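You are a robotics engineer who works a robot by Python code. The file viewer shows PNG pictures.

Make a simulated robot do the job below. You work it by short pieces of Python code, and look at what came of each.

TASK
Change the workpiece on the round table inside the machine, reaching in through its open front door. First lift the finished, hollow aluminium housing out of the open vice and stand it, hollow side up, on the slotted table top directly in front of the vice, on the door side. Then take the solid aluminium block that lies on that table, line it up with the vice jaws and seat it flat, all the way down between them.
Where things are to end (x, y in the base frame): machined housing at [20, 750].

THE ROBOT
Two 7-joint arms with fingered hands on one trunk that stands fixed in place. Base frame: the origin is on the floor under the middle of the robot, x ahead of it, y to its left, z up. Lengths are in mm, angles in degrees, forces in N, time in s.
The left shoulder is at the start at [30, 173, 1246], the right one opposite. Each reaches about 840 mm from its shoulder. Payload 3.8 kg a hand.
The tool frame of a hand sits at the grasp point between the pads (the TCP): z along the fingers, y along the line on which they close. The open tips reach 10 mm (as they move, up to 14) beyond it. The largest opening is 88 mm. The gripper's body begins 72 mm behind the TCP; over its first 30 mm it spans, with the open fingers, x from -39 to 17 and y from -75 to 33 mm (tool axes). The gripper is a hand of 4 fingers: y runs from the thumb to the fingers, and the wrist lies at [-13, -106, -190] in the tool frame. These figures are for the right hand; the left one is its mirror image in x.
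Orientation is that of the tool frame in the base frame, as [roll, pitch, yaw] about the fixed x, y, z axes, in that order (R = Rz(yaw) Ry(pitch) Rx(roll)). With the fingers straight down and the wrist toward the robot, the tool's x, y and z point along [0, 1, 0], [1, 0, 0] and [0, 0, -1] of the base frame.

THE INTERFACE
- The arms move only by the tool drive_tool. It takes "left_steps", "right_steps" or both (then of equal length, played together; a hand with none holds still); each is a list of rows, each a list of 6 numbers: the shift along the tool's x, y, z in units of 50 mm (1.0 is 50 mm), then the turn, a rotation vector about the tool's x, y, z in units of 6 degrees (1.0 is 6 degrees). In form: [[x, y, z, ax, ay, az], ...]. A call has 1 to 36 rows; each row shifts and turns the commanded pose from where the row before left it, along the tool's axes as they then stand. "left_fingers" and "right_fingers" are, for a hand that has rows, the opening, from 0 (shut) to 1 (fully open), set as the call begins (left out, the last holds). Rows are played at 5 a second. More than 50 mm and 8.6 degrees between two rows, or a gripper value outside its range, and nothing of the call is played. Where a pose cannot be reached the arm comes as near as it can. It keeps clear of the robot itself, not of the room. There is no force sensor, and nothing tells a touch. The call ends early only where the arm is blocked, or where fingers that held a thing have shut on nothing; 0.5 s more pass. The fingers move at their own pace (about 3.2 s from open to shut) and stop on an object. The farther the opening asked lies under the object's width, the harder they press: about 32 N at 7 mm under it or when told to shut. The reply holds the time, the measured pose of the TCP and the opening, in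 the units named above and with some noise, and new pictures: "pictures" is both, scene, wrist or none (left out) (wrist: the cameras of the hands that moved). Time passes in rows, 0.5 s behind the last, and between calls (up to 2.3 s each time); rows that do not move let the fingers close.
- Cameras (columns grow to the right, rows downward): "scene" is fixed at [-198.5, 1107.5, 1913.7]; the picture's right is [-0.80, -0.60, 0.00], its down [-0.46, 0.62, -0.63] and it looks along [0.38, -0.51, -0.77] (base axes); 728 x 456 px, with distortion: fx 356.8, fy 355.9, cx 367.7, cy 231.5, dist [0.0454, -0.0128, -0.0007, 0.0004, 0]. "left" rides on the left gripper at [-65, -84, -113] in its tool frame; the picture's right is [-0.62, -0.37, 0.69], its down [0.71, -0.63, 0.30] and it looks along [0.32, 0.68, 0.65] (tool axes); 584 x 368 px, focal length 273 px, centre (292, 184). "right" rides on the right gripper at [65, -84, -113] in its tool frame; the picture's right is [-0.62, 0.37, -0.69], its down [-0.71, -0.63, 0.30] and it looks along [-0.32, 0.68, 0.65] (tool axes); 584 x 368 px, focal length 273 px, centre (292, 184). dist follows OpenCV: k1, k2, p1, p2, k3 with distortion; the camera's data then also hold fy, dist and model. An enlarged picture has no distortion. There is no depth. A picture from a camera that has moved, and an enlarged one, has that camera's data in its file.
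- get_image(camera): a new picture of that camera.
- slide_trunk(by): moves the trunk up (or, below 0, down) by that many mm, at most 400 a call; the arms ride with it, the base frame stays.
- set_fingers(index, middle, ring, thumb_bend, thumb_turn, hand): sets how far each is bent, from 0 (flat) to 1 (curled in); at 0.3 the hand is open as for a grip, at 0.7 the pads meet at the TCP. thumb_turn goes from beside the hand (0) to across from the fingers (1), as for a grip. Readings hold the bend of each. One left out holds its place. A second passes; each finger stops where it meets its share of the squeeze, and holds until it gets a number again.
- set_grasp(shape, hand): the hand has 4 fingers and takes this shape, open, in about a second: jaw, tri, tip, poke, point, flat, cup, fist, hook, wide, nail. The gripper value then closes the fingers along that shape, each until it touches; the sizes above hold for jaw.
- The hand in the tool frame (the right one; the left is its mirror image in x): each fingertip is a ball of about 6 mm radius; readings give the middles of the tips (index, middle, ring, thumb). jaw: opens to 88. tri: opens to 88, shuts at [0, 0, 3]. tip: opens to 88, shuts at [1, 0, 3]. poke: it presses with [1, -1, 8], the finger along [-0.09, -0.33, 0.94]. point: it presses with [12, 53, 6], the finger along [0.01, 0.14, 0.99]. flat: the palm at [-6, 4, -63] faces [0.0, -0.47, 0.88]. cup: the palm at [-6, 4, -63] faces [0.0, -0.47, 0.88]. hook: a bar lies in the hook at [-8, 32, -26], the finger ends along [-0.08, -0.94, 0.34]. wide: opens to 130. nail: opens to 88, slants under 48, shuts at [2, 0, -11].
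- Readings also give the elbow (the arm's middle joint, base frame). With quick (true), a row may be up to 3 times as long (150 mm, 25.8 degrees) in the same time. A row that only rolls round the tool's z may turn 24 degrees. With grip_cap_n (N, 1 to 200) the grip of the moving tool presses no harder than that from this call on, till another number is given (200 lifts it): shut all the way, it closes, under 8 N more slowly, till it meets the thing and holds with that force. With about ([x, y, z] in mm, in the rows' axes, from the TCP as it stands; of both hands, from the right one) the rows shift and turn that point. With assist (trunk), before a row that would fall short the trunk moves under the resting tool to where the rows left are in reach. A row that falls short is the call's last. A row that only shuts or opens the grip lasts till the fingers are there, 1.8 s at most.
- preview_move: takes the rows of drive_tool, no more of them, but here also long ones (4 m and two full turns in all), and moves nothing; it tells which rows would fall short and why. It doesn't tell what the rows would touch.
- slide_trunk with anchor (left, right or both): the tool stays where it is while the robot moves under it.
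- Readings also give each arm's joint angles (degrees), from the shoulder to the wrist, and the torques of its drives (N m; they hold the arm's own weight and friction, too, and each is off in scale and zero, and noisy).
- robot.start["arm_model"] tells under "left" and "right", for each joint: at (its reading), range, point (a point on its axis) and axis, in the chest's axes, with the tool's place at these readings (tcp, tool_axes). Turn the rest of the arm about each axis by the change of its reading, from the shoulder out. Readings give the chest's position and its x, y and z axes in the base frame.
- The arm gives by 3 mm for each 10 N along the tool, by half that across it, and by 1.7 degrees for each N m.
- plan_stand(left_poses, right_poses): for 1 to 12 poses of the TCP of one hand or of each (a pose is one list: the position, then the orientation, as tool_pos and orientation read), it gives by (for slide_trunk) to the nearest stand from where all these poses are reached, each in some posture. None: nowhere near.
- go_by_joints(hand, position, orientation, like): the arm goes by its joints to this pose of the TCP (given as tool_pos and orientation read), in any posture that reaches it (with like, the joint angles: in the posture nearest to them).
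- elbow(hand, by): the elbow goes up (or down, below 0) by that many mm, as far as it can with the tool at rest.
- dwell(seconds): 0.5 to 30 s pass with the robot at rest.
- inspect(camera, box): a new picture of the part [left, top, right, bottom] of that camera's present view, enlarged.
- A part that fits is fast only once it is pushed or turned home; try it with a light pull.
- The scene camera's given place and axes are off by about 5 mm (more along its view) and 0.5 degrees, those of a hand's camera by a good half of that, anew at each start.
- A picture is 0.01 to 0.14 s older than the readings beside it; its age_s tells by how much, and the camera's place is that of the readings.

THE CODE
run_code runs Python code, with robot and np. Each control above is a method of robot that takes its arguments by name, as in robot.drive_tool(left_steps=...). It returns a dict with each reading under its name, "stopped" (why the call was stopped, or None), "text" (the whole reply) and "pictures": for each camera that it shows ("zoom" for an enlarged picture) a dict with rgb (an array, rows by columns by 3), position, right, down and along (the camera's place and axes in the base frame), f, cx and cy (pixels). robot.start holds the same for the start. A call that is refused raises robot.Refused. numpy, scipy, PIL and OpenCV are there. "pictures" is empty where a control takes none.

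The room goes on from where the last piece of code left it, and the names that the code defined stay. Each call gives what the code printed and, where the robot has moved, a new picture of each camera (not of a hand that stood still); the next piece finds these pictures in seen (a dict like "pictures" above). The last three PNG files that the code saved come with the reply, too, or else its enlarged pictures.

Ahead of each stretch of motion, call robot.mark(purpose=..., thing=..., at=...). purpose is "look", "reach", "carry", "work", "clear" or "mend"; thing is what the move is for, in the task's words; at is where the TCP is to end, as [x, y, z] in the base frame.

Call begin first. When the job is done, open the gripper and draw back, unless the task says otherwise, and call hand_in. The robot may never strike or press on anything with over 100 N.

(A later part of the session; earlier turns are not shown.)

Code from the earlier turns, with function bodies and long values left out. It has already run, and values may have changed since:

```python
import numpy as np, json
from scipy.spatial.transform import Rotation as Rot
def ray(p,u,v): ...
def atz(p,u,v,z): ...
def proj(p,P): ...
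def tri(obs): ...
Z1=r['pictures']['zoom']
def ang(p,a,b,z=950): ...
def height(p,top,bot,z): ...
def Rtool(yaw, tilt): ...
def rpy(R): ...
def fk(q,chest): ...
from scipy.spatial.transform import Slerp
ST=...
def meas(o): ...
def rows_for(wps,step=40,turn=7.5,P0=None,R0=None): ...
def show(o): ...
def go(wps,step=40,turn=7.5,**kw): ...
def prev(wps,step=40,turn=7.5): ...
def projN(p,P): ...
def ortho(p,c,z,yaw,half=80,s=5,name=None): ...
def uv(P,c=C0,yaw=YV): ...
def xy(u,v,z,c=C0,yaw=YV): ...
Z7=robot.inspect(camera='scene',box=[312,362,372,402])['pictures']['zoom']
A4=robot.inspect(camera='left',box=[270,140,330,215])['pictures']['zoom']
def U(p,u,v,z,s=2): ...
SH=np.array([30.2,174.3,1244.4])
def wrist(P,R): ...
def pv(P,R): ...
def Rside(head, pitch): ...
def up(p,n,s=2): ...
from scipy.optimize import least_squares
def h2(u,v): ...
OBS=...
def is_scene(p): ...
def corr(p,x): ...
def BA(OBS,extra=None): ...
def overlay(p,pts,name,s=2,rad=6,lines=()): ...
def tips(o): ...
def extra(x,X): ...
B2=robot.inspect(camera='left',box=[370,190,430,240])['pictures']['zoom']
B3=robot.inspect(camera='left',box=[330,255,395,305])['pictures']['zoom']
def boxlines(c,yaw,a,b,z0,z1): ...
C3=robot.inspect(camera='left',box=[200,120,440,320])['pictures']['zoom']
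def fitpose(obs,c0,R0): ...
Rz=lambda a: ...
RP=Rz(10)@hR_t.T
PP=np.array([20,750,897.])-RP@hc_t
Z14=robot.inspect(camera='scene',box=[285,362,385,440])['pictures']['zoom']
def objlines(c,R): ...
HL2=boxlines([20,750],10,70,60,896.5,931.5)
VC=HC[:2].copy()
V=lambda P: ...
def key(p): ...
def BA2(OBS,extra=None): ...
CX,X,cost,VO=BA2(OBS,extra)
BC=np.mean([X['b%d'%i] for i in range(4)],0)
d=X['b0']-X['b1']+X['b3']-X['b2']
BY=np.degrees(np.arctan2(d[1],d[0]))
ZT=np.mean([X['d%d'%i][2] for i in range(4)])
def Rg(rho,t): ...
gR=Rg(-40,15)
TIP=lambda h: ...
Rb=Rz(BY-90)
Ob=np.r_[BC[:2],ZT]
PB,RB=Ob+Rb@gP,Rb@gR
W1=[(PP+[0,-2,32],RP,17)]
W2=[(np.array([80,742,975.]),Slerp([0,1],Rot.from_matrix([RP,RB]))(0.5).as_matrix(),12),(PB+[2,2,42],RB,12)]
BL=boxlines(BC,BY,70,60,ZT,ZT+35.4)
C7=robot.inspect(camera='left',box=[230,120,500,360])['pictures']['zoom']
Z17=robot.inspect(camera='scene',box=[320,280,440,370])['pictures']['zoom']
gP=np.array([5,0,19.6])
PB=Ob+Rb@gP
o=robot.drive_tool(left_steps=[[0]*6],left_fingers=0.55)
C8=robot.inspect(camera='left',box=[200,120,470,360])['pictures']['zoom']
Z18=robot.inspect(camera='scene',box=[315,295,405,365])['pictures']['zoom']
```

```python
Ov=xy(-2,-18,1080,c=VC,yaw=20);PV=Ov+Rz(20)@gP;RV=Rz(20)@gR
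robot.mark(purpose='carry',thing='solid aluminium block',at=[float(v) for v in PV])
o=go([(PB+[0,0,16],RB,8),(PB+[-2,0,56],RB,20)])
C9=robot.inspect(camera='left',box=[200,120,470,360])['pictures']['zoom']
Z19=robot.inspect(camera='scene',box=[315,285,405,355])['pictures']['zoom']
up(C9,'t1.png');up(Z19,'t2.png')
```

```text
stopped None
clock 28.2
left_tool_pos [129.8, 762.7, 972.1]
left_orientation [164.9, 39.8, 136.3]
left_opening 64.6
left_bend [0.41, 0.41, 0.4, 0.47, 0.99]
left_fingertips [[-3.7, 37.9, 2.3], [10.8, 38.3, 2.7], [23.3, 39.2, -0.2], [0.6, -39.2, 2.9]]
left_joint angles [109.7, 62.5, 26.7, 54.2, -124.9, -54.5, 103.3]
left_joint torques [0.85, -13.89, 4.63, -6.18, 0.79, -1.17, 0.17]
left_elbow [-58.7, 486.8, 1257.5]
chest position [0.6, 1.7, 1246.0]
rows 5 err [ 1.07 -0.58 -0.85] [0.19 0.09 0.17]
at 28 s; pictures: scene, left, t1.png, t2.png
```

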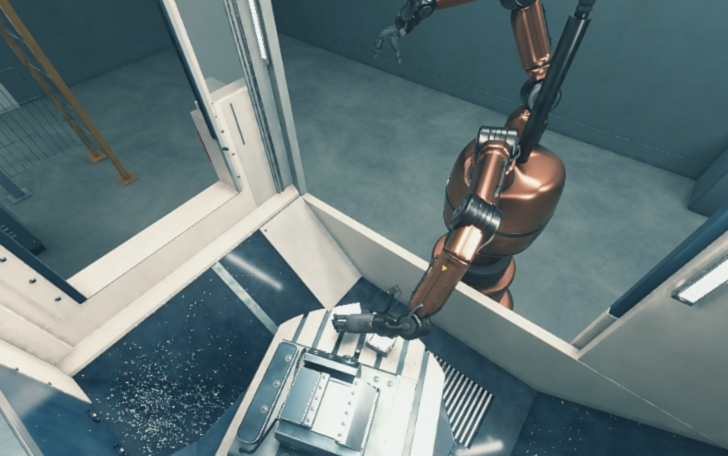

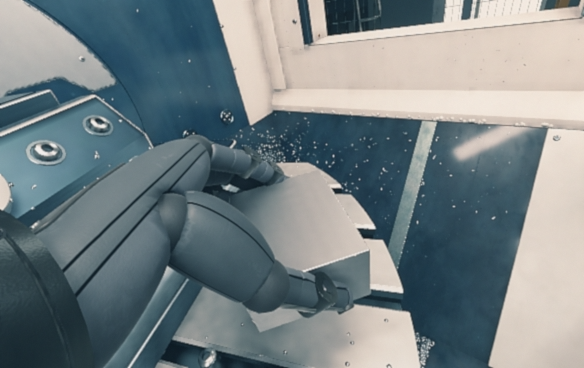

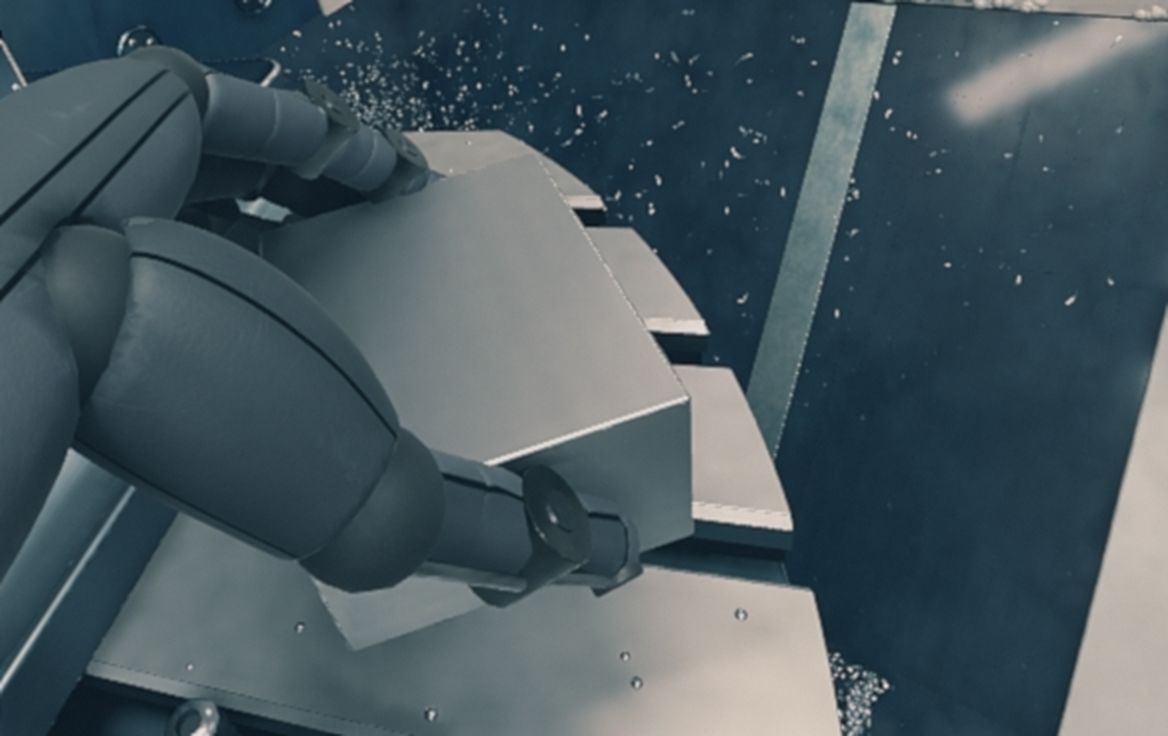

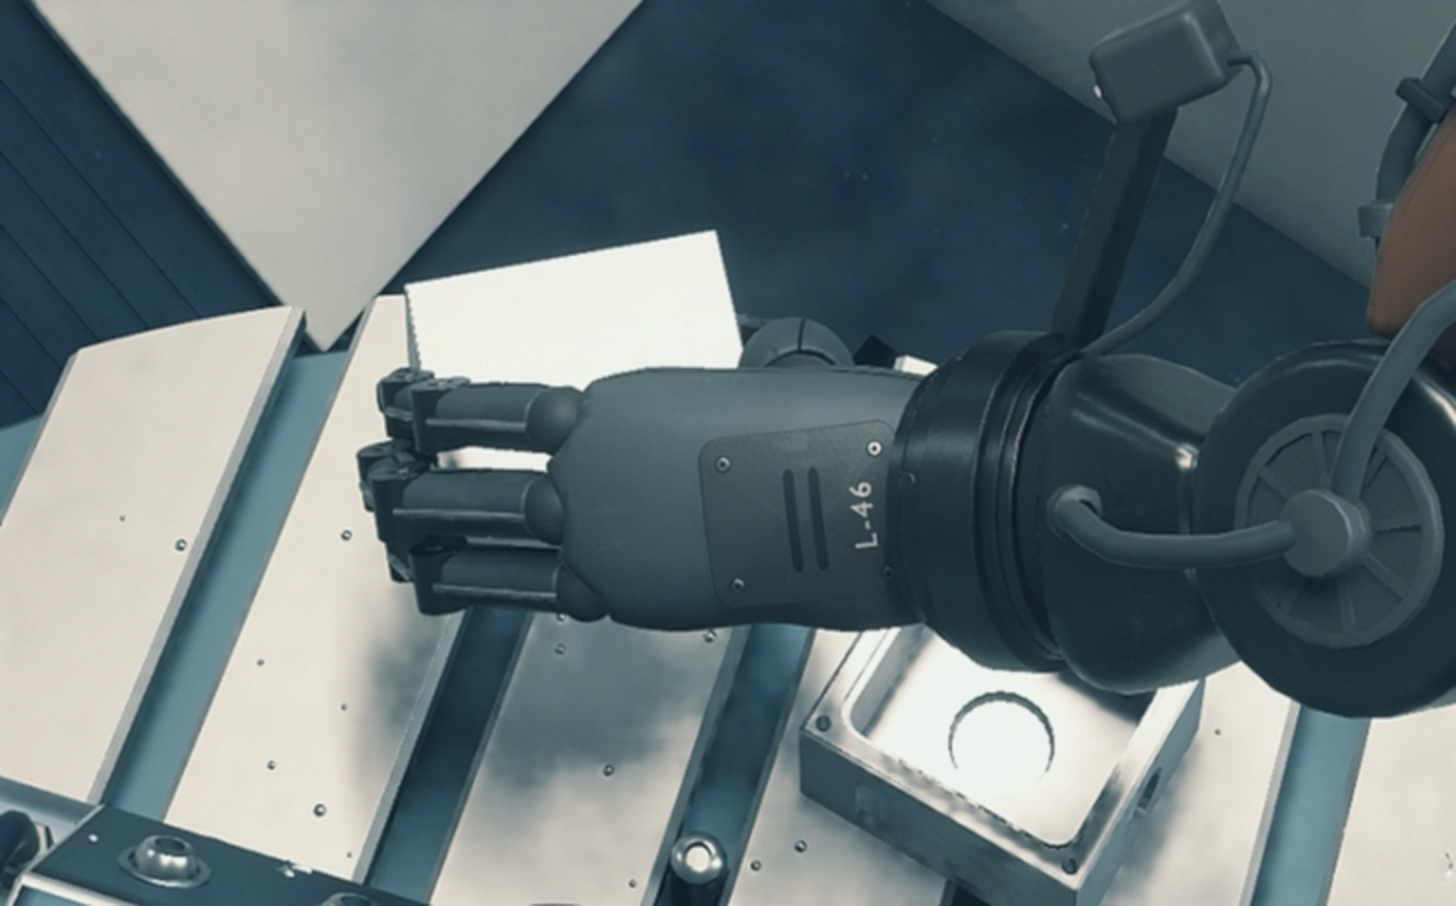

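```python
a_,b_,c_=29.8,34.8,34.8
obs=[(C9,(533,154),(a_,b_,c_)),(C9,(689,398),(a_,-b_,c_)),(C9,(693,535),(a_,-b_,.2)),(C9,(354,650),(-a_,-b_,.2)),(Z19,(405,285),(a_,b_,c_)),(Z19,(716,231),(a_,-b_,c_))]
bc,bR,e=fitpose(obs,Ob+[0,0,56],Rb);print(bc,np.round(rpy(bR),1),e)
bc_t=ST['R'].T@(bc-ST['P']);bR_t=ST['R'].T@bR
def hand_for(u,v,z,roll=0,pitch=0,yaw=0):
    Rblk=Rz(20+yaw)@Rot.from_euler('x',pitch,degrees=True).as_matrix()@Rot.from_euler('y',roll,degrees=True).as_matrix()
    R=Rblk@bR_t.T;return xy(u,v,z,c=VC,yaw=20)-R@bc_t,R
PV,RV=hand_for(-2,-20,1088);print(PV,np.linalg.norm(wrist(PV,RV)-SH))
sl=Slerp([0,1],Rot.from_matrix([RB,RV]))
W=[([112,778,1065],sl(.3).as_matrix(),33),([72,832,1118],sl(.7).as_matrix(),30),(PV+[14,-38,10],RV,30),(PV,RV,14)]
rows,_,_=rows_for(W);t=robot.preview_move(left_steps=rows)['text'];print(t)
assert t.startswith('every') and np.linalg.norm(wrist(PV,RV)-SH)<620 and e.max()<2
o=go(W)
C10=robot.inspect(camera='left',box=[200,120,470,368])['pictures']['zoom']
Z20=robot.inspect(camera='scene',box=[285,362,385,440])['pictures']['zoom']
up(C10,'t1.png');up(Z20,'t2.png')
```

```text
[123.72 767.63 953.25] [  2.6   0.9 -40.1] [1.2  1.19 1.05 0.58 1.84 1.42]
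[   4.52  963.61 1107.79] 624.3508272278386
every row is in reach
left fingertips at the last pose, as now bent (base frame): [[-8.0, 1000.0, 1114.0], [-18.0, 996.0, 1105.0], [-29.0, 993.0, 1098.0], [22.0, 930.0, 1099.0]]
Traceback (most recent call last):
  File "code30", line 13, in <module>
    assert t.startswith('every') and np.linalg.norm(wrist(PV,RV)-SH)<620 and e.max()<2
           ^^^^^^^^^^^^^^^^^^^^^^^^^^^^^^^^^^^^^^^^^^^^^^^^^^^^^^^^^^^^^^^^^^^^^^^^^^^
AssertionError
at 28 s; pictures: scene
```

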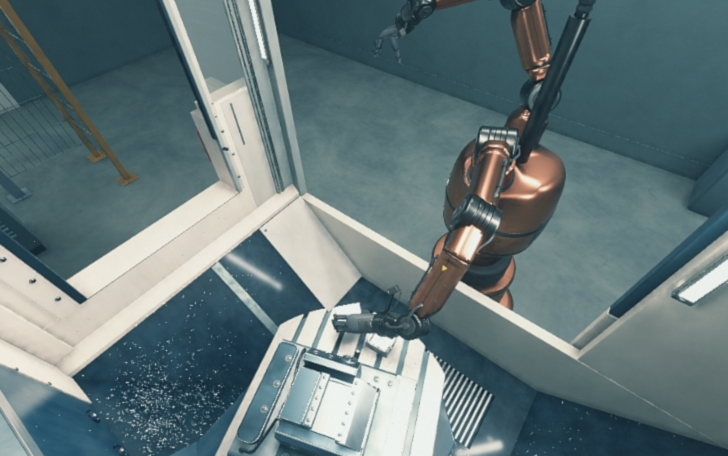

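```python
PV,RV=hand_for(-2,-29,1088);print(PV,np.linalg.norm(wrist(PV,RV)-SH))
W=[([112,778,1065],sl(.3).as_matrix(),33),([72,832,1118],sl(.7).as_matrix(),30),(PV+[14,-38,10],RV,30),(PV,RV,14)]
rows,_,_=rows_for(W);t=robot.preview_move(left_steps=rows)['text'];print(t)
assert t.startswith('every')
robot.mark(purpose='carry',thing='solid aluminium block',at=[float(v) for v in PV])
o=go(W)
C10=robot.inspect(camera='left',box=[200,120,470,368])['pictures']['zoom']
Z20=robot.inspect(camera='scene',box=[285,352,385,440])['pictures']['zoom']
up(C10,'t1.png');up(Z20,'t2.png')
```

```text
[   7.6   955.15 1107.79] 615.5394871666253
every row is in reach
left fingertips at the last pose, as now bent (base frame): [[-5.0, 991.0, 1114.0], [-15.0, 988.0, 1105.0], [-26.0, 984.0, 1098.0], [25.0, 922.0, 1099.0]]
stopped None
clock 31.6
left_tool_pos [8.5, 955.5, 1108.7]
left_orientation [168.4, 41.0, -161.6]
left_opening 64.6
left_bend [0.41, 0.41, 0.4, 0.47, 0.99]
left_fingertips [[-3.7, 37.9, 2.3], [10.8, 38.3, 2.7], [23.3, 39.2, -0.2], [0.6, -39.2, 2.9]]
left_joint angles [96.7, 57.9, -7.8, 30.2, -114.6, -24.3, 164.9]
left_joint torques [1.1, -16.51, 0.15, -8.78, 0.59, 0.88, 0.1]
left_elbow [-9.8, 495.2, 1281.5]
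chest position [0.5, 1.6, 1246.4]
rows 14 err [0.9  0.35 0.91] [-0.04  0.04 -0.13]
at 32 s; pictures: scene, left, t1.png, t2.png
```

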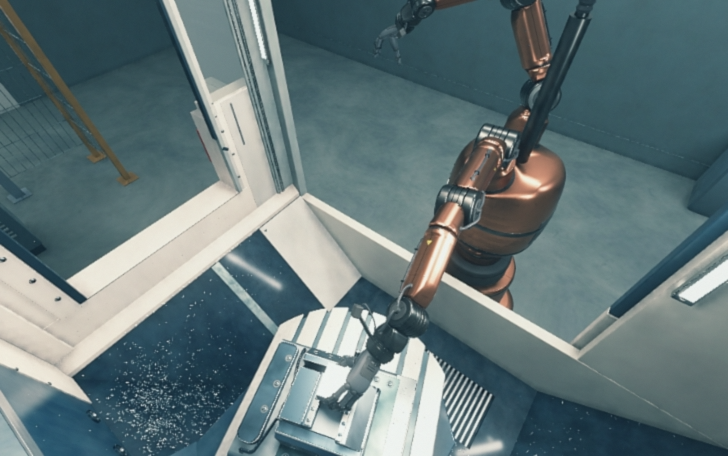

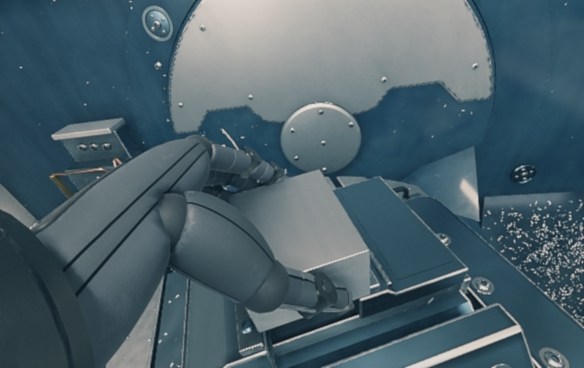

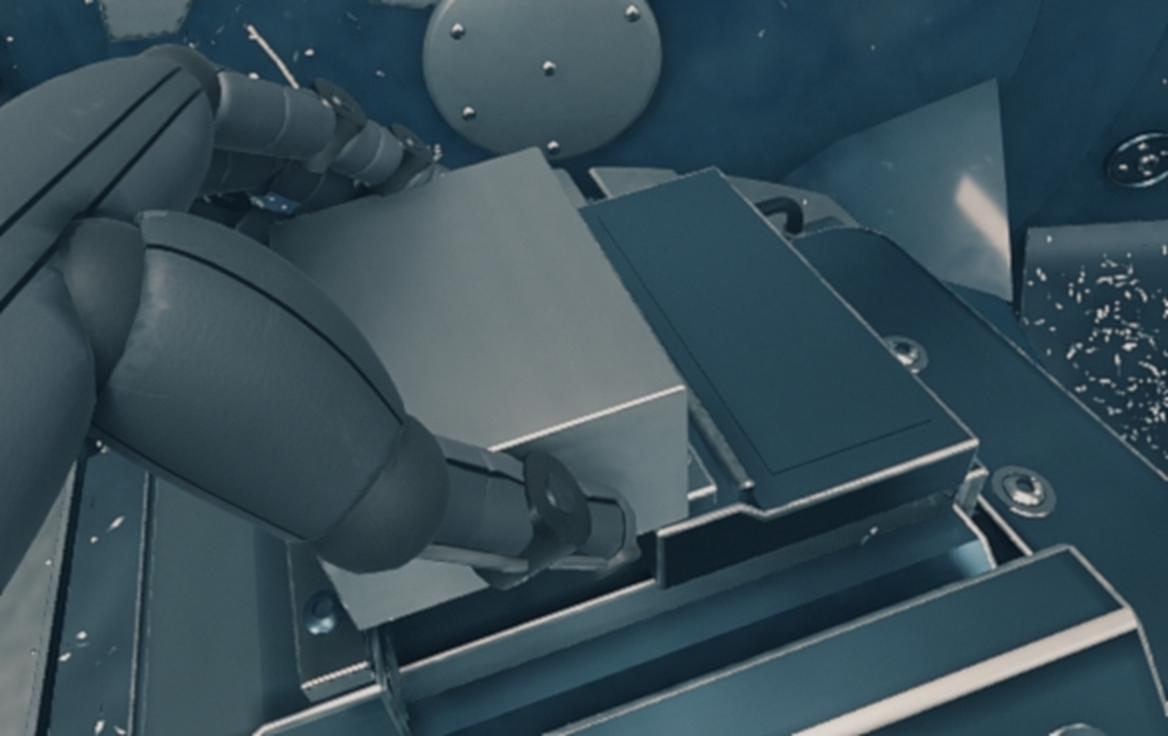

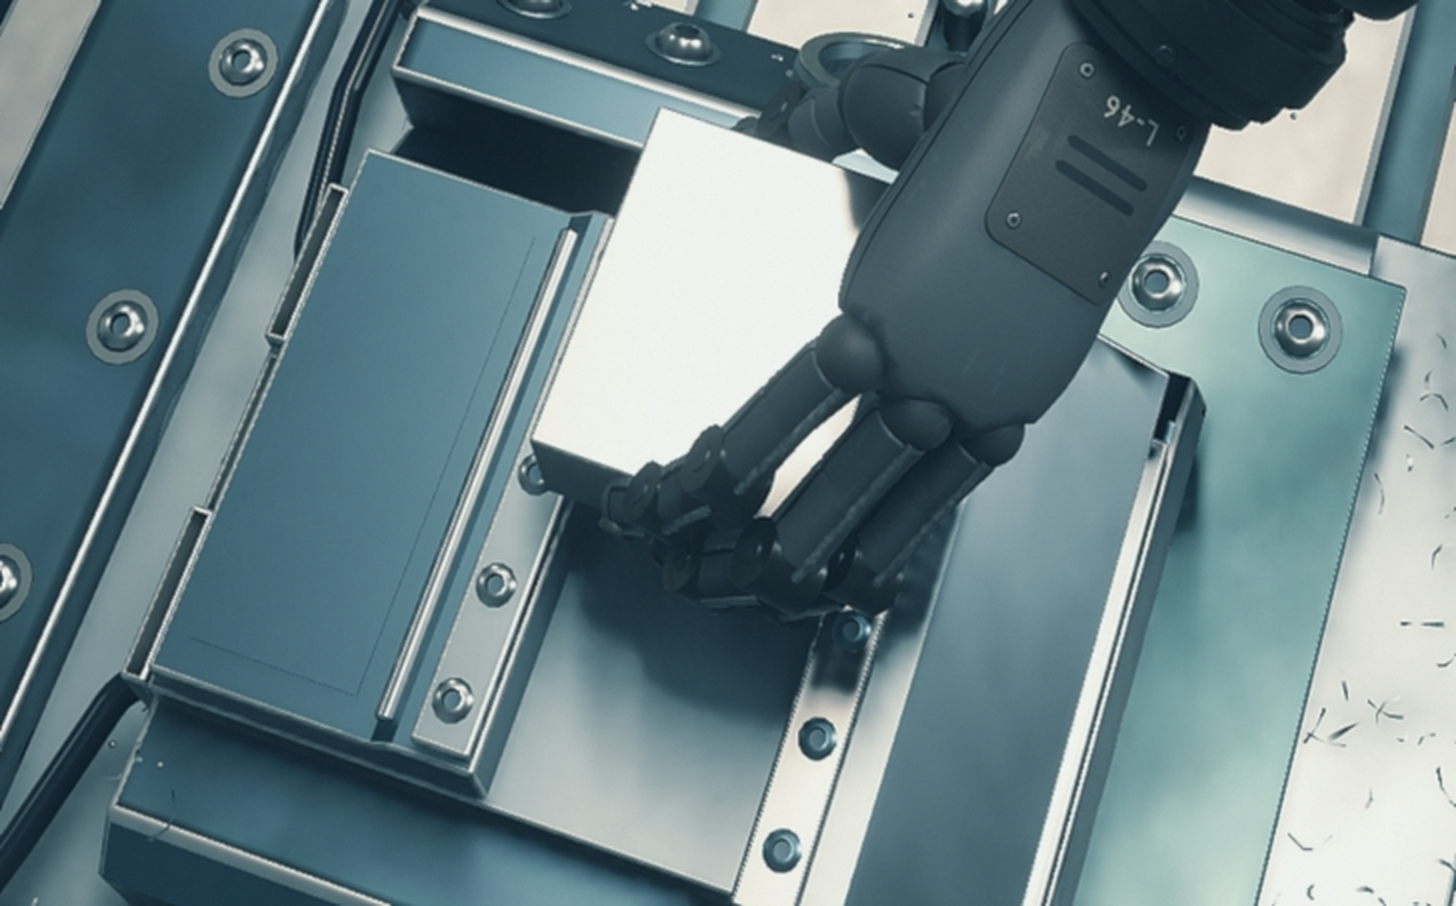

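```python
D1=robot.inspect(camera='left',box=[225,295,325,368])['pictures']['zoom']
D2=robot.inspect(camera='left',box=[325,240,425,325])['pictures']['zoom']
Z21=robot.inspect(camera='scene',box=[298,356,368,412])['pictures']['zoom']
up(D1,'t1.png');up(D2,'t2.png');up(Z21,'t3.png')
```

```text
at 32 s; pictures: t1.png, t2.png, t3.png
```

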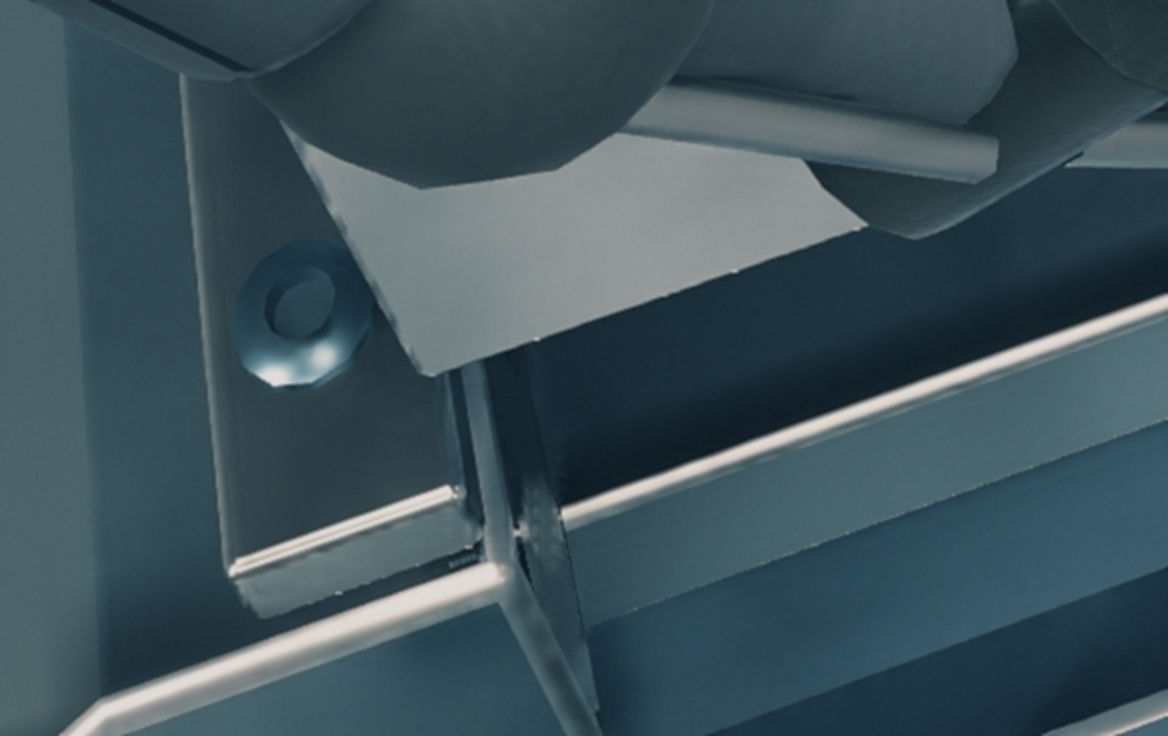

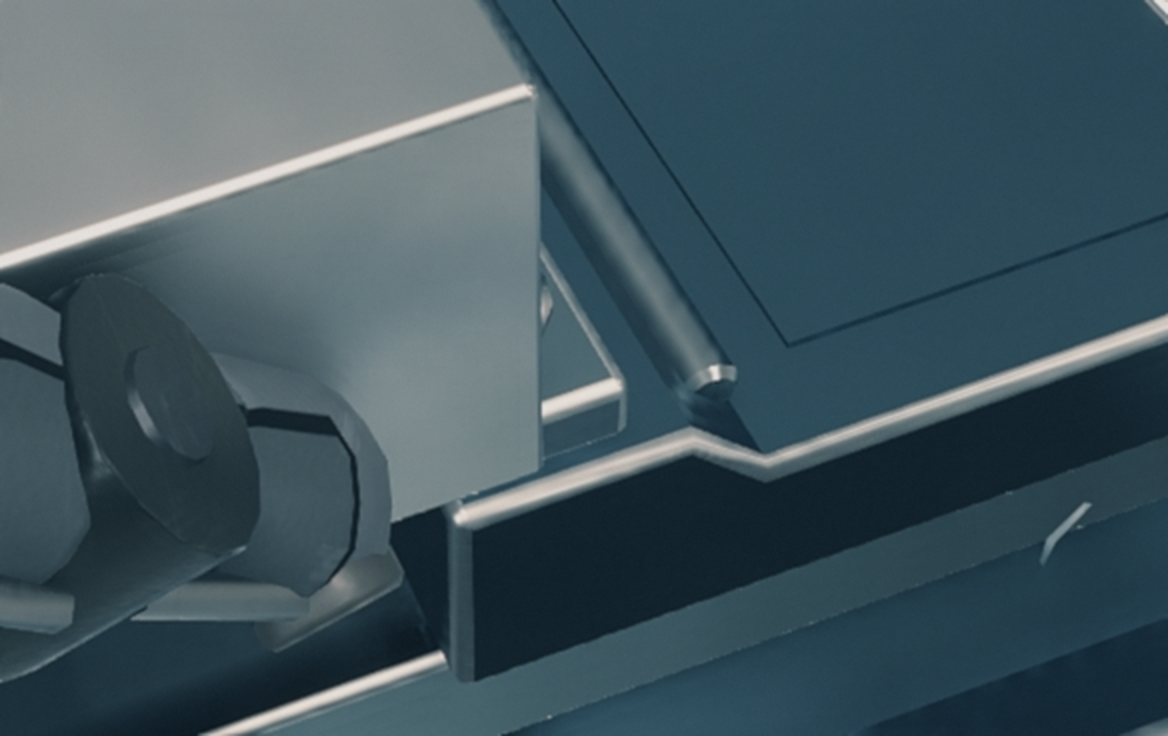

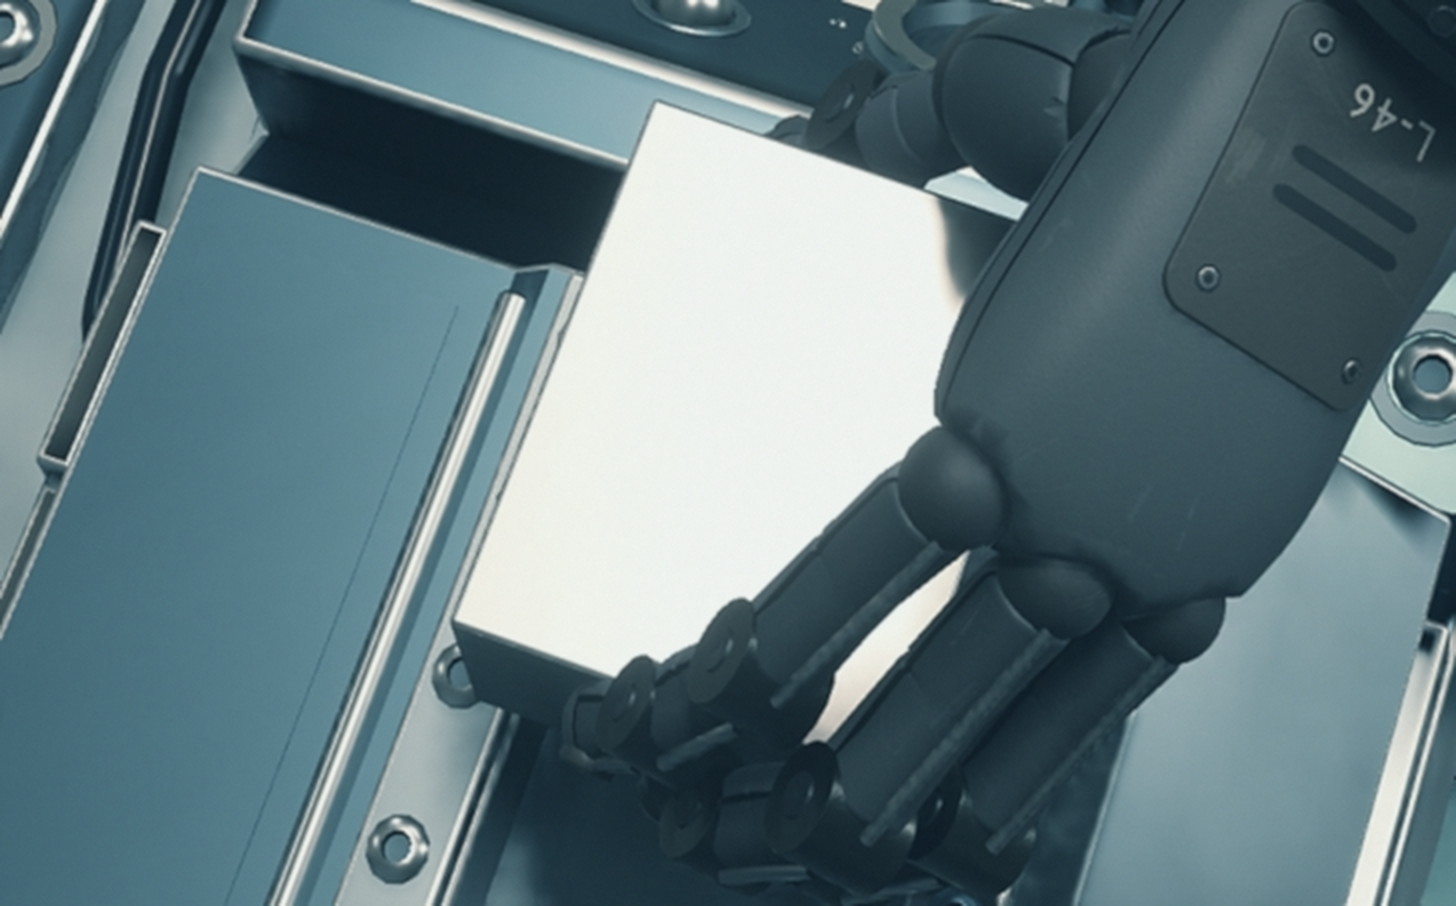

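```python
O2={k:list(v) for k,v in OBS.items()}
O2['sR1']+=[(D1,*h2(301,301))];O2['stripR']+=[(D1,*h2(456,491))]
O2['jawL']+=[(D2,*h2(461,517))];O2['jawLb']+=[(D2,*h2(463,680))]
O2['jawR']=[(A4,*h2(563,519)),(B3,*h2(640,410)),(D1,*h2(503,575))]
O2['stripLo']=[(Z7,*h2(303,249)),(B2,*h2(599,230)),(D2,*h2(619,386))]
O2['rearF']=[(Z14,*h2(322,55)),(C10,*h2(976,441))]
O2['rearB']=[(Z14,*h2(76,635)),(C10,*h2(716,169)),(C3,*h2(793,53))]
O2['plate']=[(Z14,*h2(509,150)),(D2,*h2(790,346)),(C3,*h2(1008,286))]
O2['k++t']=[(Z21,*h2(453,622)),(C10,*h2(538,147))]
O2['k+-t']=[(Z21,*h2(656,100)),(D2,*h2(534,88))]
CX2,X2,cost,VO2=BA2(O2,extra);print(np.round(CX2,2).tolist(),cost,VO2[key(D1)])
for n in X2:
    if n[0] not in 'bdh': print(n,V(X2[n]))
def corr2(p):
    xx=CX2.copy()
    if not is_scene(p): xx[6:]+=VO2.get(key(p),VO2[key(D1)])
    return corr(p,xx)
def fitblock(obs,c0,R0,free=False,cf=corr2):
    def res(x):
        R=Rot.from_rotvec(x[3:6]).as_matrix()@R0;r=[]
        for p,px,m in obs:
            m=np.array(m,float);m[0]*=1+(x[6] if free else 0)
            o_,d=ray(cf(p),*h2(*px));e=x[:3]+R@m-o_;r+=list(e-d*(e@d))
        return np.array(r)
    s=least_squares(res,np.r_[c0,0,0,0,0]);return s.x[:3],Rot.from_rotvec(s.x[3:6]).as_matrix()@R0,np.linalg.norm(s.fun.reshape(-1,3),axis=1),60*(1+s.x[6])
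obs=[(C10,(538,147),(a_,b_,c_)),(D2,(534,88),(a_,-b_,c_)),(D2,(541,468),(a_,-b_,.2)),(D1,(424,377),(-a_,-b_,.2)),(Z21,(453,622),(a_,b_,c_)),(Z21,(656,100),(a_,-b_,c_)),(Z21,(478,699),(a_,b_,.2))]
for fr in (True,False):
    bc,bR,e,w=fitblock(obs,xy(-2,-29,1088,VC,20),Rz(20),fr);print(V(bc),np.round(rpy(Rz(-20)@bR),2),e,w)
print([V(bc+bR@np.array([i*30,j*35,0])) for i in (-1,1) for j in (-1,1)])
print([V(t) for t in tips(o)])
```

```text
[2.01, -3.9, 3.7, 0.32, -0.24, -0.23, 0.8, 1.81, -2.94, 0.22, 0.02, -0.05] 29.78279648409214 [ 0.14  0.09 -0.54 -0.02 -0.   -0.04]
sL1 [  34.99  -44.23 1074.  ]
sR1 [ -38.29  -51.96 1075.77]
sR2 [ -38.39  -31.06 1075.83]
stripL [  28.63  -52.48 1072.32]
stripR [ -31.88  -63.44 1074.16]
jawL [  27.68  -54.35 1066.29]
jawLb [  27.66  -55.11 1045.71]
sL2 [  34.94  -21.15 1074.04]
sL3 [  34.99    1.35 1074.05]
sL5 [  35.09   46.6  1073.96]
sR3 [ -38.27   -9.95 1075.77]
jawR [ -30.93  -66.05 1069.49]
stripLo [  40.39  -52.15 1071.91]
rearF [ 100.36  -53.72 1058.72]
rearB [ 100.49   56.74 1058.8 ]
plate [  57.36  -47.1  1059.9 ]
k++t [  28.79    6.18 1121.73]
k+-t [  27.91  -63.44 1121.45]
[  -0.75  -28.26 1085.95] [ 0.34 -1.07 -0.49] [0.39 0.27 0.36 0.31 0.09 0.07 0.24] 59.88961970650649
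[  -0.77  -28.25 1085.91] [ 0.36 -1.11 -0.48] [0.39 0.29 0.37 0.29 0.09 0.08 0.24] 60.0
[array([ -31.05,  -62.99, 1085.11]), array([ -30.47,    7.01, 1085.55]), array([  28.93,  -63.5 , 1086.28]), array([  29.52,    6.5 , 1086.72])]
[array([   5.6 ,    9.41, 1115.18]), array([  -5.12,   10.18, 1105.43]), array([ -16.53,   10.8 , 1099.51]), array([  10.8 ,  -66.17, 1100.21])]
at 32 s; pictures: none, as the robot has not moved
```

```python
bc_t=ST['R'].T@(bc-ST['P']);bR_t=ST['R'].T@bR
VV=-28.3
PA=hand_for(0.2,VV,1073.2,roll=-3);PBb=hand_for(-2.0,VV,1073.2,roll=-3);PC=hand_for(-2.0,VV,1070.3,roll=0)
print([np.linalg.norm(wrist(*p)-SH) for p in (PA,PBb,PC)])
robot.mark(purpose='carry',thing='solid aluminium block',at=[float(v) for v in PC[0]])
o=go([(*PA,4),(*PBb,0.8),(*PC,0.9)])
def looks():
    global D0,D1,D2,Z21
    D0=robot.inspect(camera='left',box=[200,120,470,368])['pictures']['zoom']
    D1=robot.inspect(camera='left',box=[225,295,325,368])['pictures']['zoom']
    D2=robot.inspect(camera='left',box=[325,240,425,325])['pictures']['zoom']
    Z21=robot.inspect(camera='scene',box=[298,356,368,412])['pictures']['zoom']
    up(D1,'t1.png');up(D2,'t2.png');up(Z21,'t3.png')
KD=key(D1);looks()
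```

```text
[np.float64(615.6486963469838), np.float64(615.2157994729131), np.float64(616.4869124782488)]
stopped None
clock 34.1
left_tool_pos [5.8, 955.0, 1093.4]
left_orientation [168.7, 40.1, -160.6]
left_opening 64.0
left_bend [0.41, 0.41, 0.4, 0.47, 0.99]
left_fingertips [[-6.0, 37.7, 2.5], [10.8, 38.3, 2.7], [22.4, 39.0, 1.2], [0.1, -39.0, 2.7]]
left_joint angles [96.1, 59.4, -9.1, 29.4, -114.6, -23.4, 165.7]
left_joint torques [1.48, -14.11, -1.5, -7.48, 0.13, 0.58, -0.07]
left_elbow [-6.2, 493.4, 1274.5]
chest position [0.8, 1.3, 1246.4]
rows 11 err [-1.    0.    1.33] [ 0.17 -0.11  0.19]
at 34 s; pictures: scene, left, t1.png, t2.png, t3.png
```

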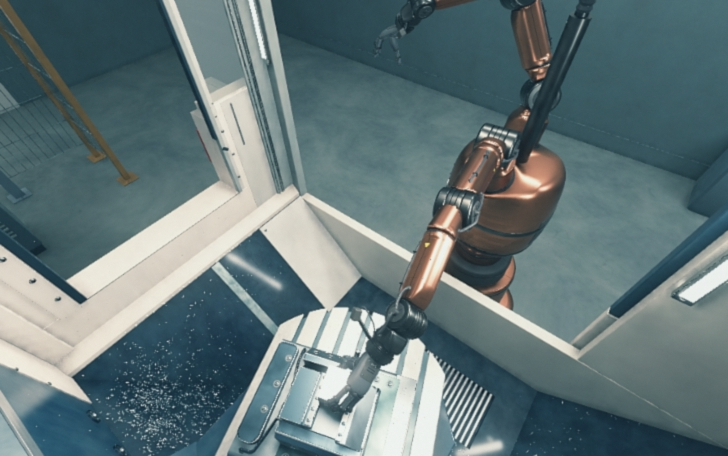

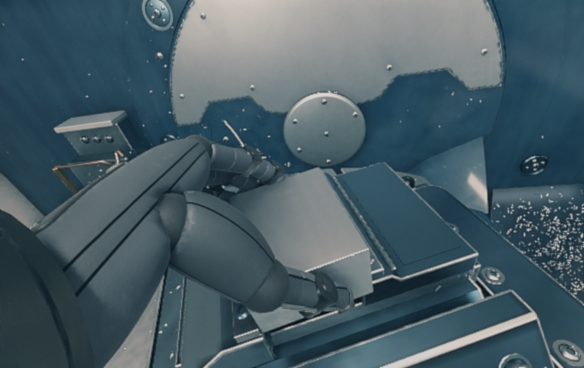

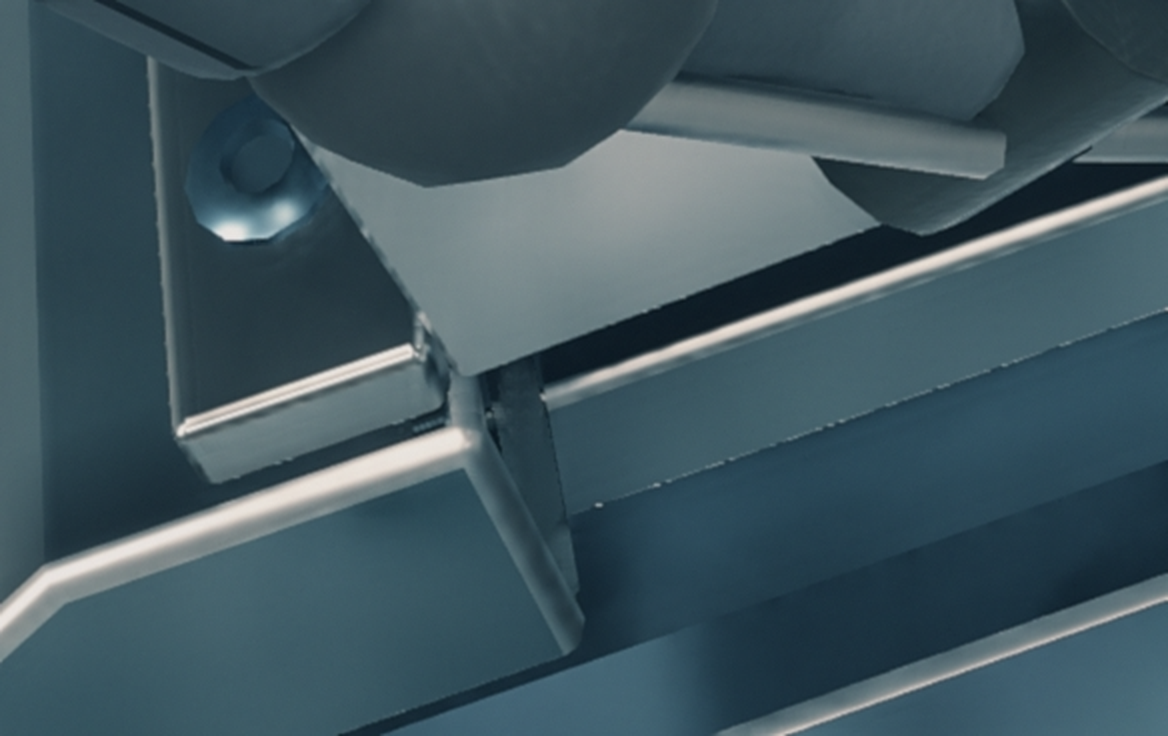

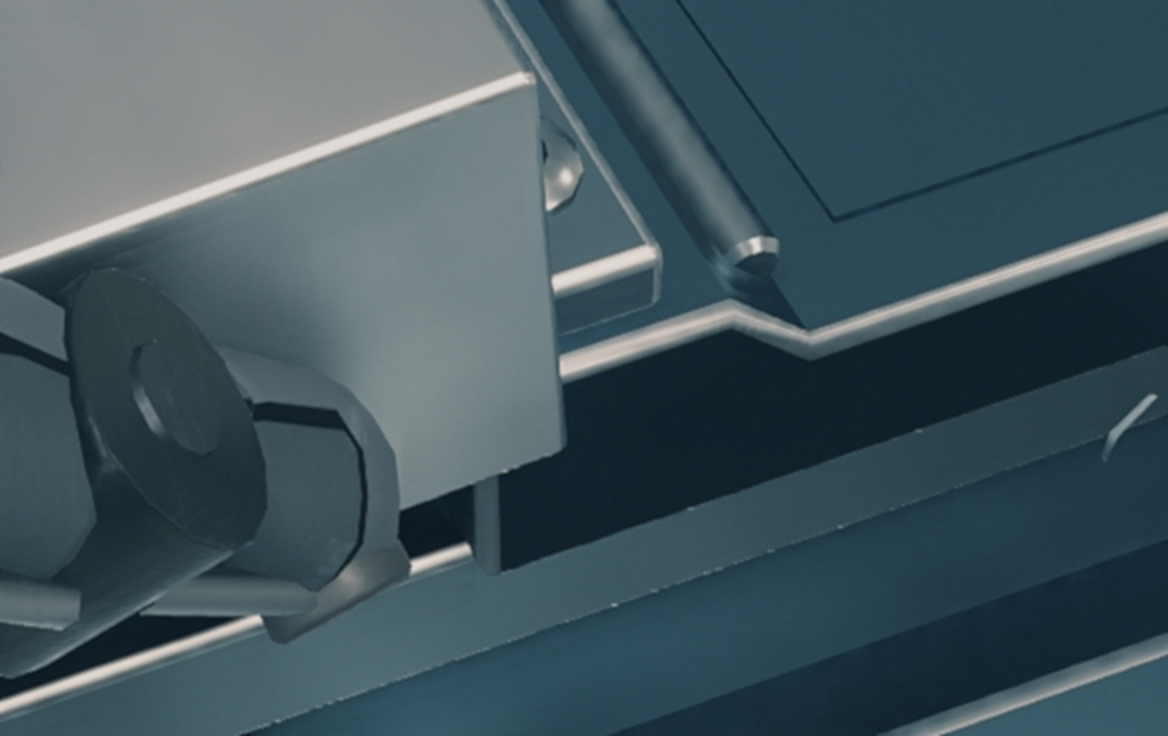

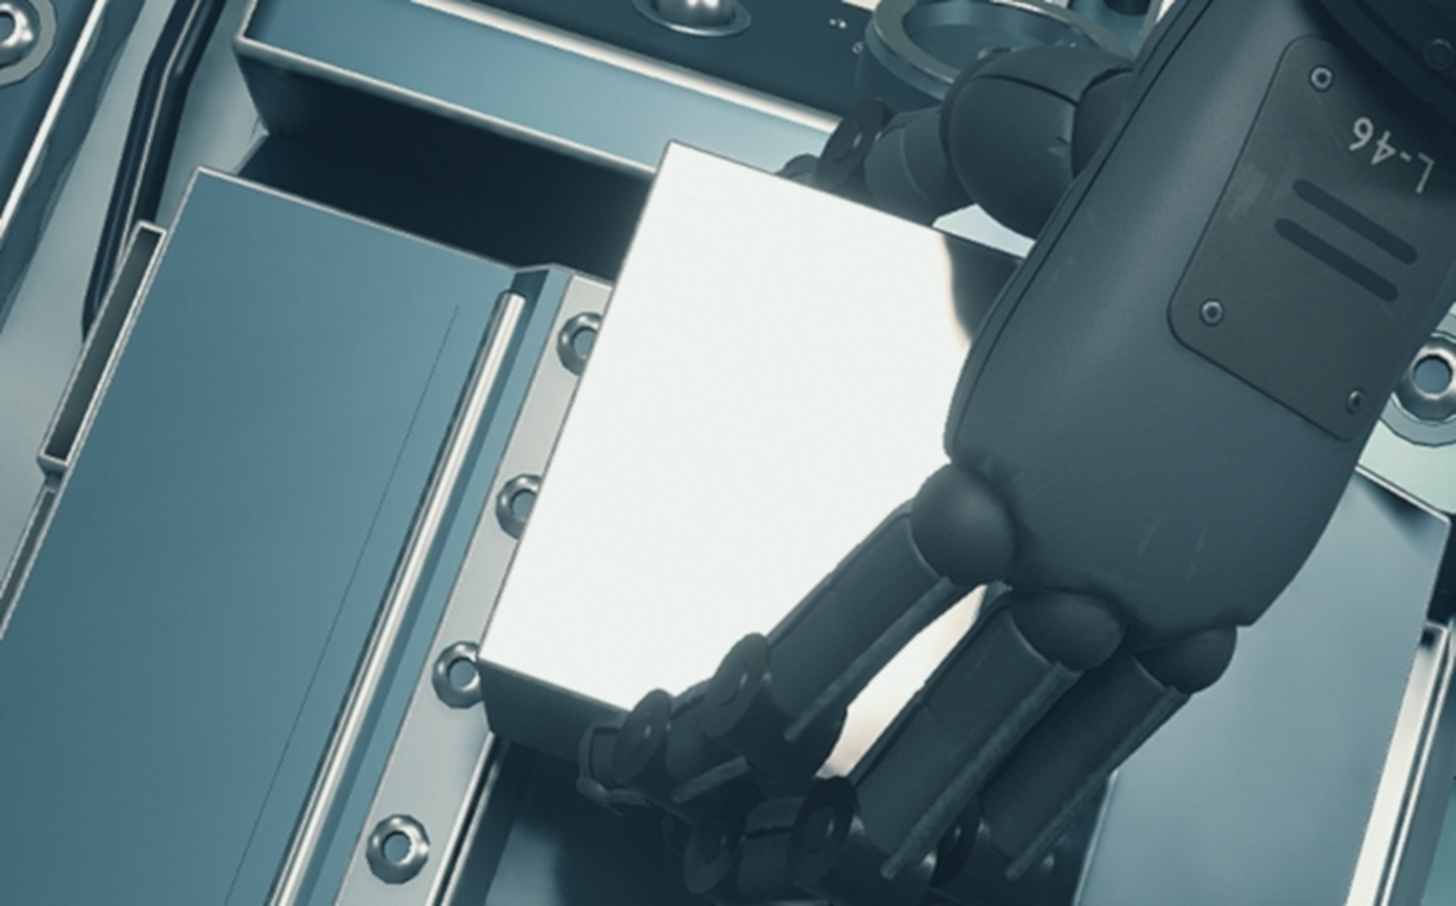

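```python
def pnp(feats):
    def res(x):
        xx=CX2.copy();xx[6:]+=x;r=list(x/[1,1,1,.1,.1,.1])
        for p,px,n in feats:
            o_,d=ray(corr(p,xx),*h2(*px));e=X2[n]-o_;r+=list((e-d*(e@d))/.25)
        return np.array(r)
    s=least_squares(res,np.zeros(6));xx=CX2.copy();xx[6:]+=s.x;print('cam',s.x,s.cost)
    return lambda p:corr(p,xx)
cf=pnp([(D1,(257,156),'sR1'),(D1,(419,350),'stripR'),(D1,(467,440),'jawR'),(D2,(655,250),'stripLo'),(D2,(835,219),'plate'),(D2,(490,573),'jawLb')])
obs=[(D2,(532,74),(a_,-b_,c_)),(D2,(566,448),(a_,-b_,.2)),(D1,(462,377),(-a_,-b_,.2)),(Z21,(477,658),(a_,b_,c_)),(Z21,(671,141),(a_,-b_,c_)),(Z21,(492,732),(a_,b_,.2))]
def rep(bc,bR,e):
    print(V(bc),np.round(rpy(Rz(-20)@bR),2),e);print([V(bc+bR@np.array([i*30,j*35,0])) for i in (-1,1) for j in (-1,1)])
bc,bR,e,w=fitblock(obs,xy(-2,-29,1072,VC,20),Rz(20),cf=cf);rep(bc,bR,e)
def force(o,o0):
    q=np.array(o['left_joint angles']);ch=np.array(o['chest position']);P,R,pts=fk(q,ch);J=np.zeros((3,7))
    for i in range(7):
        qq=q.copy();qq[i]+=.1;J[:,i]=(fk(qq,ch)[0]-P)/np.radians(.1)/1000
    return np.linalg.lstsq(J.T,-(np.array(o['left_joint torques'])-np.array(o0)),rcond=None)[0]
TQ0=[1.1,-16.51,0.15,-8.78,0.59,0.88,0.1];print('force',force(o,TQ0))
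```

```text
cam [ 1.18 -0.49  1.    0.03  0.04 -0.03] 3.3400035389683778
[  -0.99  -28.32 1071.43] [ 0.04 -3.06  0.18] [0.33 0.27 0.07 0.27 0.21 0.34]
[array([ -30.83,  -63.41, 1069.81]), array([ -31.06,    6.59, 1069.85]), array([  29.08,  -63.22, 1073.01]), array([  28.86,    6.78, 1073.05])]
force [0.99 1.17 2.81]
at 34 s; pictures: none, as the robot has not moved
```

```python
bc_t=ST['R'].T@(bc-ST['P']-[0,0,1]);bR_t=ST['R'].T@bR
Ry=lambda a:Rot.from_euler('y',a,degrees=True).as_matrix()
TC=xy(94.5,-240,ZT,VC,20);TH=80
def hand_mid(M,Rblk):   # M: middle of the block
    R=Rblk@bR_t.T;return M-Rblk@[0,0,17.5]-R@bc_t,R
RE=Rz(TH-90)@Ry(90)
PE=hand_mid(TC+[0,0,30],RE);print(TC,PE[0],rpy(PE[1]),np.linalg.norm(wrist(*PE)-SH),'cam',PE[0]+PE[1]@[-65,-84,-113])
W=[(ST['P']+[0.8,0.3,8],ST['R'],4),(ST['P']+[8,-18,26],ST['R'],14),
   (*hand_mid(np.array([55,860,1120.]),Rz(12)@Ry(18)),30),(*hand_mid(np.array([125,790,1075.]),Rz(0)@Ry(55)),30),
   (*hand_mid(TC+[-5,-3,110],Rz(-8)@Ry(82)),30),(PE[0]+[0,0,20],PE[1],22)]
for w in W: print(w[0],round(np.linalg.norm(wrist(w[0],w[1])-SH)))
prev(W)
RT=Rz(TH-90)@Rg(-22,18)
prev([(w[0],w[1],50) for w in W]+[(PE[0],PE[1],50),(TC+[0,0,44],RT,50)],turn=8.5)
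overlay(Z1,[TC],'t1.png',rad=2,lines=boxlines(TC,TH,70,35,ZT,ZT+.1))
```

```text
[164.79 786.98 897.35] [168.64 786.54 921.7 ] [np.float64(170.30306601863418), np.float64(-53.10512483388798), np.float64(168.92640864314217)] 554.0131232042004 cam [263.69 664.17 928.1 ]
[   7.6   955.3  1100.07] 616
[  14.8   937.   1118.07] 597
[  61.37  861.6  1121.94] 538
[ 131.41  790.24 1072.6 ] 497
[ 164.39  783.57 1002.3 ] 521
[168.64 786.54 941.7 ] 547
22 every row is in reach
left fingertips at the last pose, as now bent (base frame): [[182.0, 823.0, 939.0], [172.0, 825.0, 952.0], [167.0, 827.0, 963.0], [153.0, 751.0, 936.0]]
26 every row is in reach
left fingertips at the last pose, as now bent (base frame): [[173.0, 823.0, 952.0], [159.0, 826.0, 946.0], [146.0, 828.0, 943.0], [164.0, 750.0, 928.0]]
at 34 s; pictures: scene, t1.png
```

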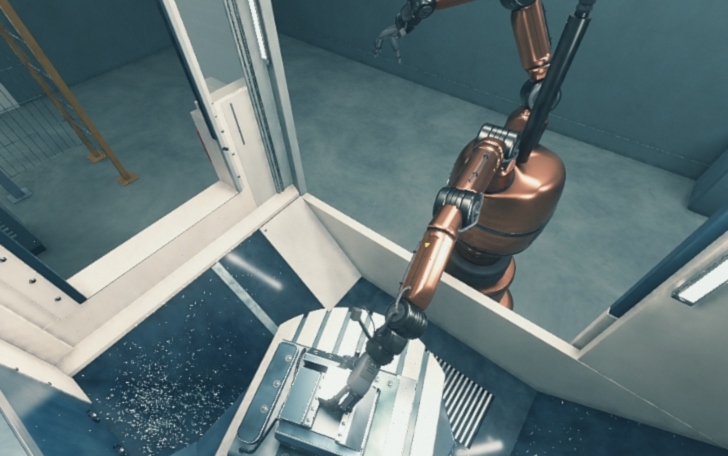

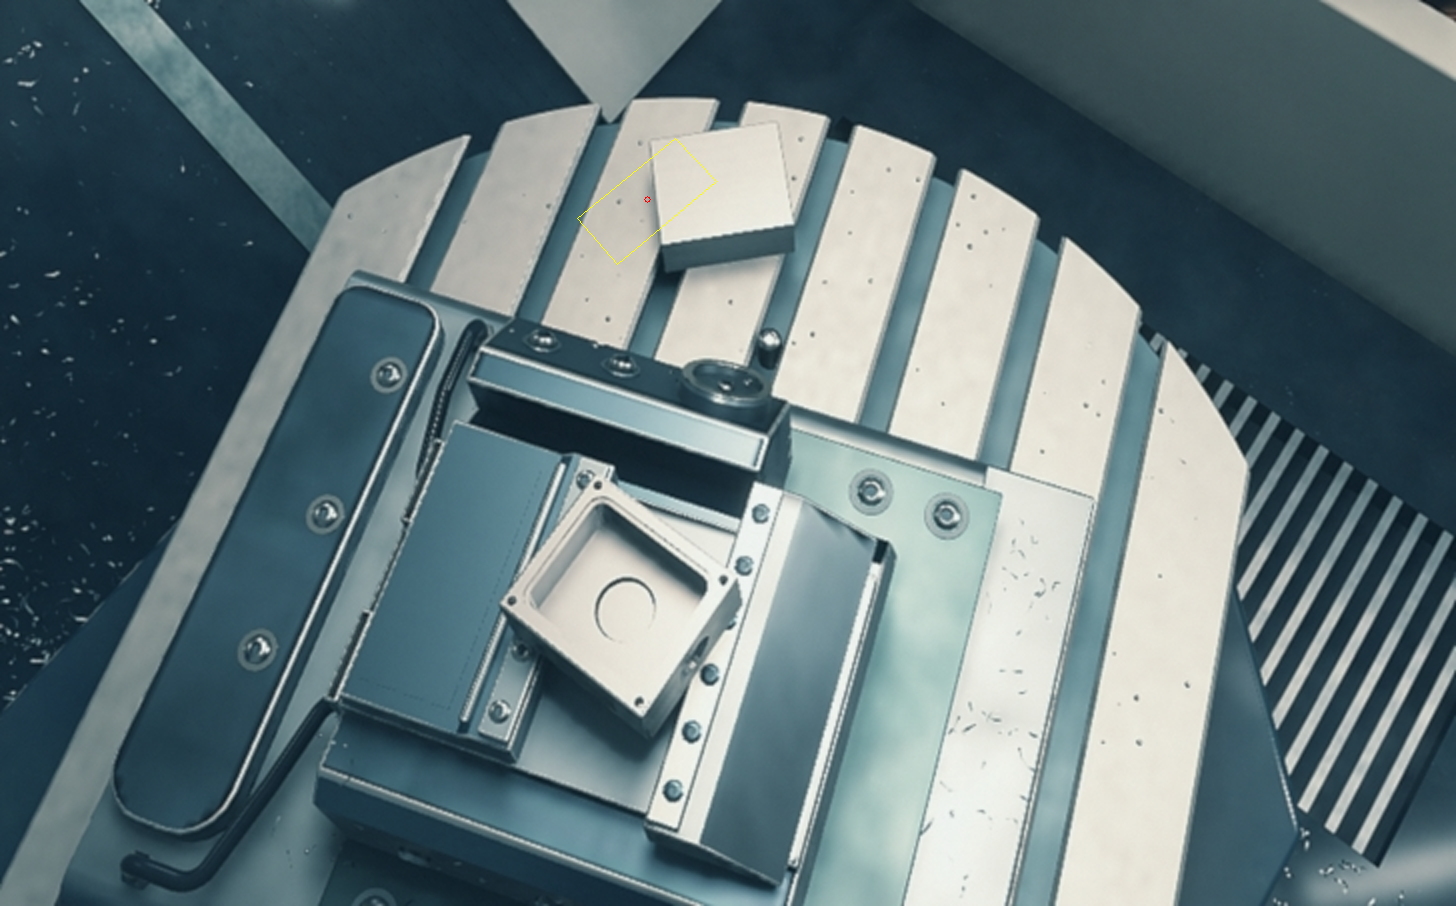

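```python
robot.mark(purpose='mend',thing='solid aluminium block',at=[float(v) for v in PE[0]])
o=go(W)
E0=robot.inspect(camera='left',box=[200,120,470,368])['pictures']['zoom']
Z22=robot.inspect(camera='scene',box=[300,285,390,355])['pictures']['zoom']
up(E0,'t1.png');up(Z22,'t2.png')
```

```text
stopped None
clock 39.0
left_tool_pos [169.3, 788.6, 940.7]
left_orientation [170.6, -53.0, 168.4]
left_opening 62.4
left_bend [0.41, 0.41, 0.41, 0.48, 0.98]
left_fingertips [[-4.3, 37.4, 2.9], [9.3, 38.7, 2.4], [23.2, 39.5, 0.5], [-1.0, -39.5, 2.2]]
left_joint angles [31.7, 101.8, -103.6, 70.1, -118.1, -20.3, 171.1]
left_joint torques [-3.75, -12.34, -10.72, 3.22, -0.18, 1.26, -0.1]
left_elbow [283.7, 337.7, 1124.9]
chest position [0.7, 0.3, 1245.0]
rows 22 err [ 0.66  2.06 -1.  ] [-0.2  -0.07 -0.29]
at 39 s; pictures: scene, left, t1.png, t2.png
```

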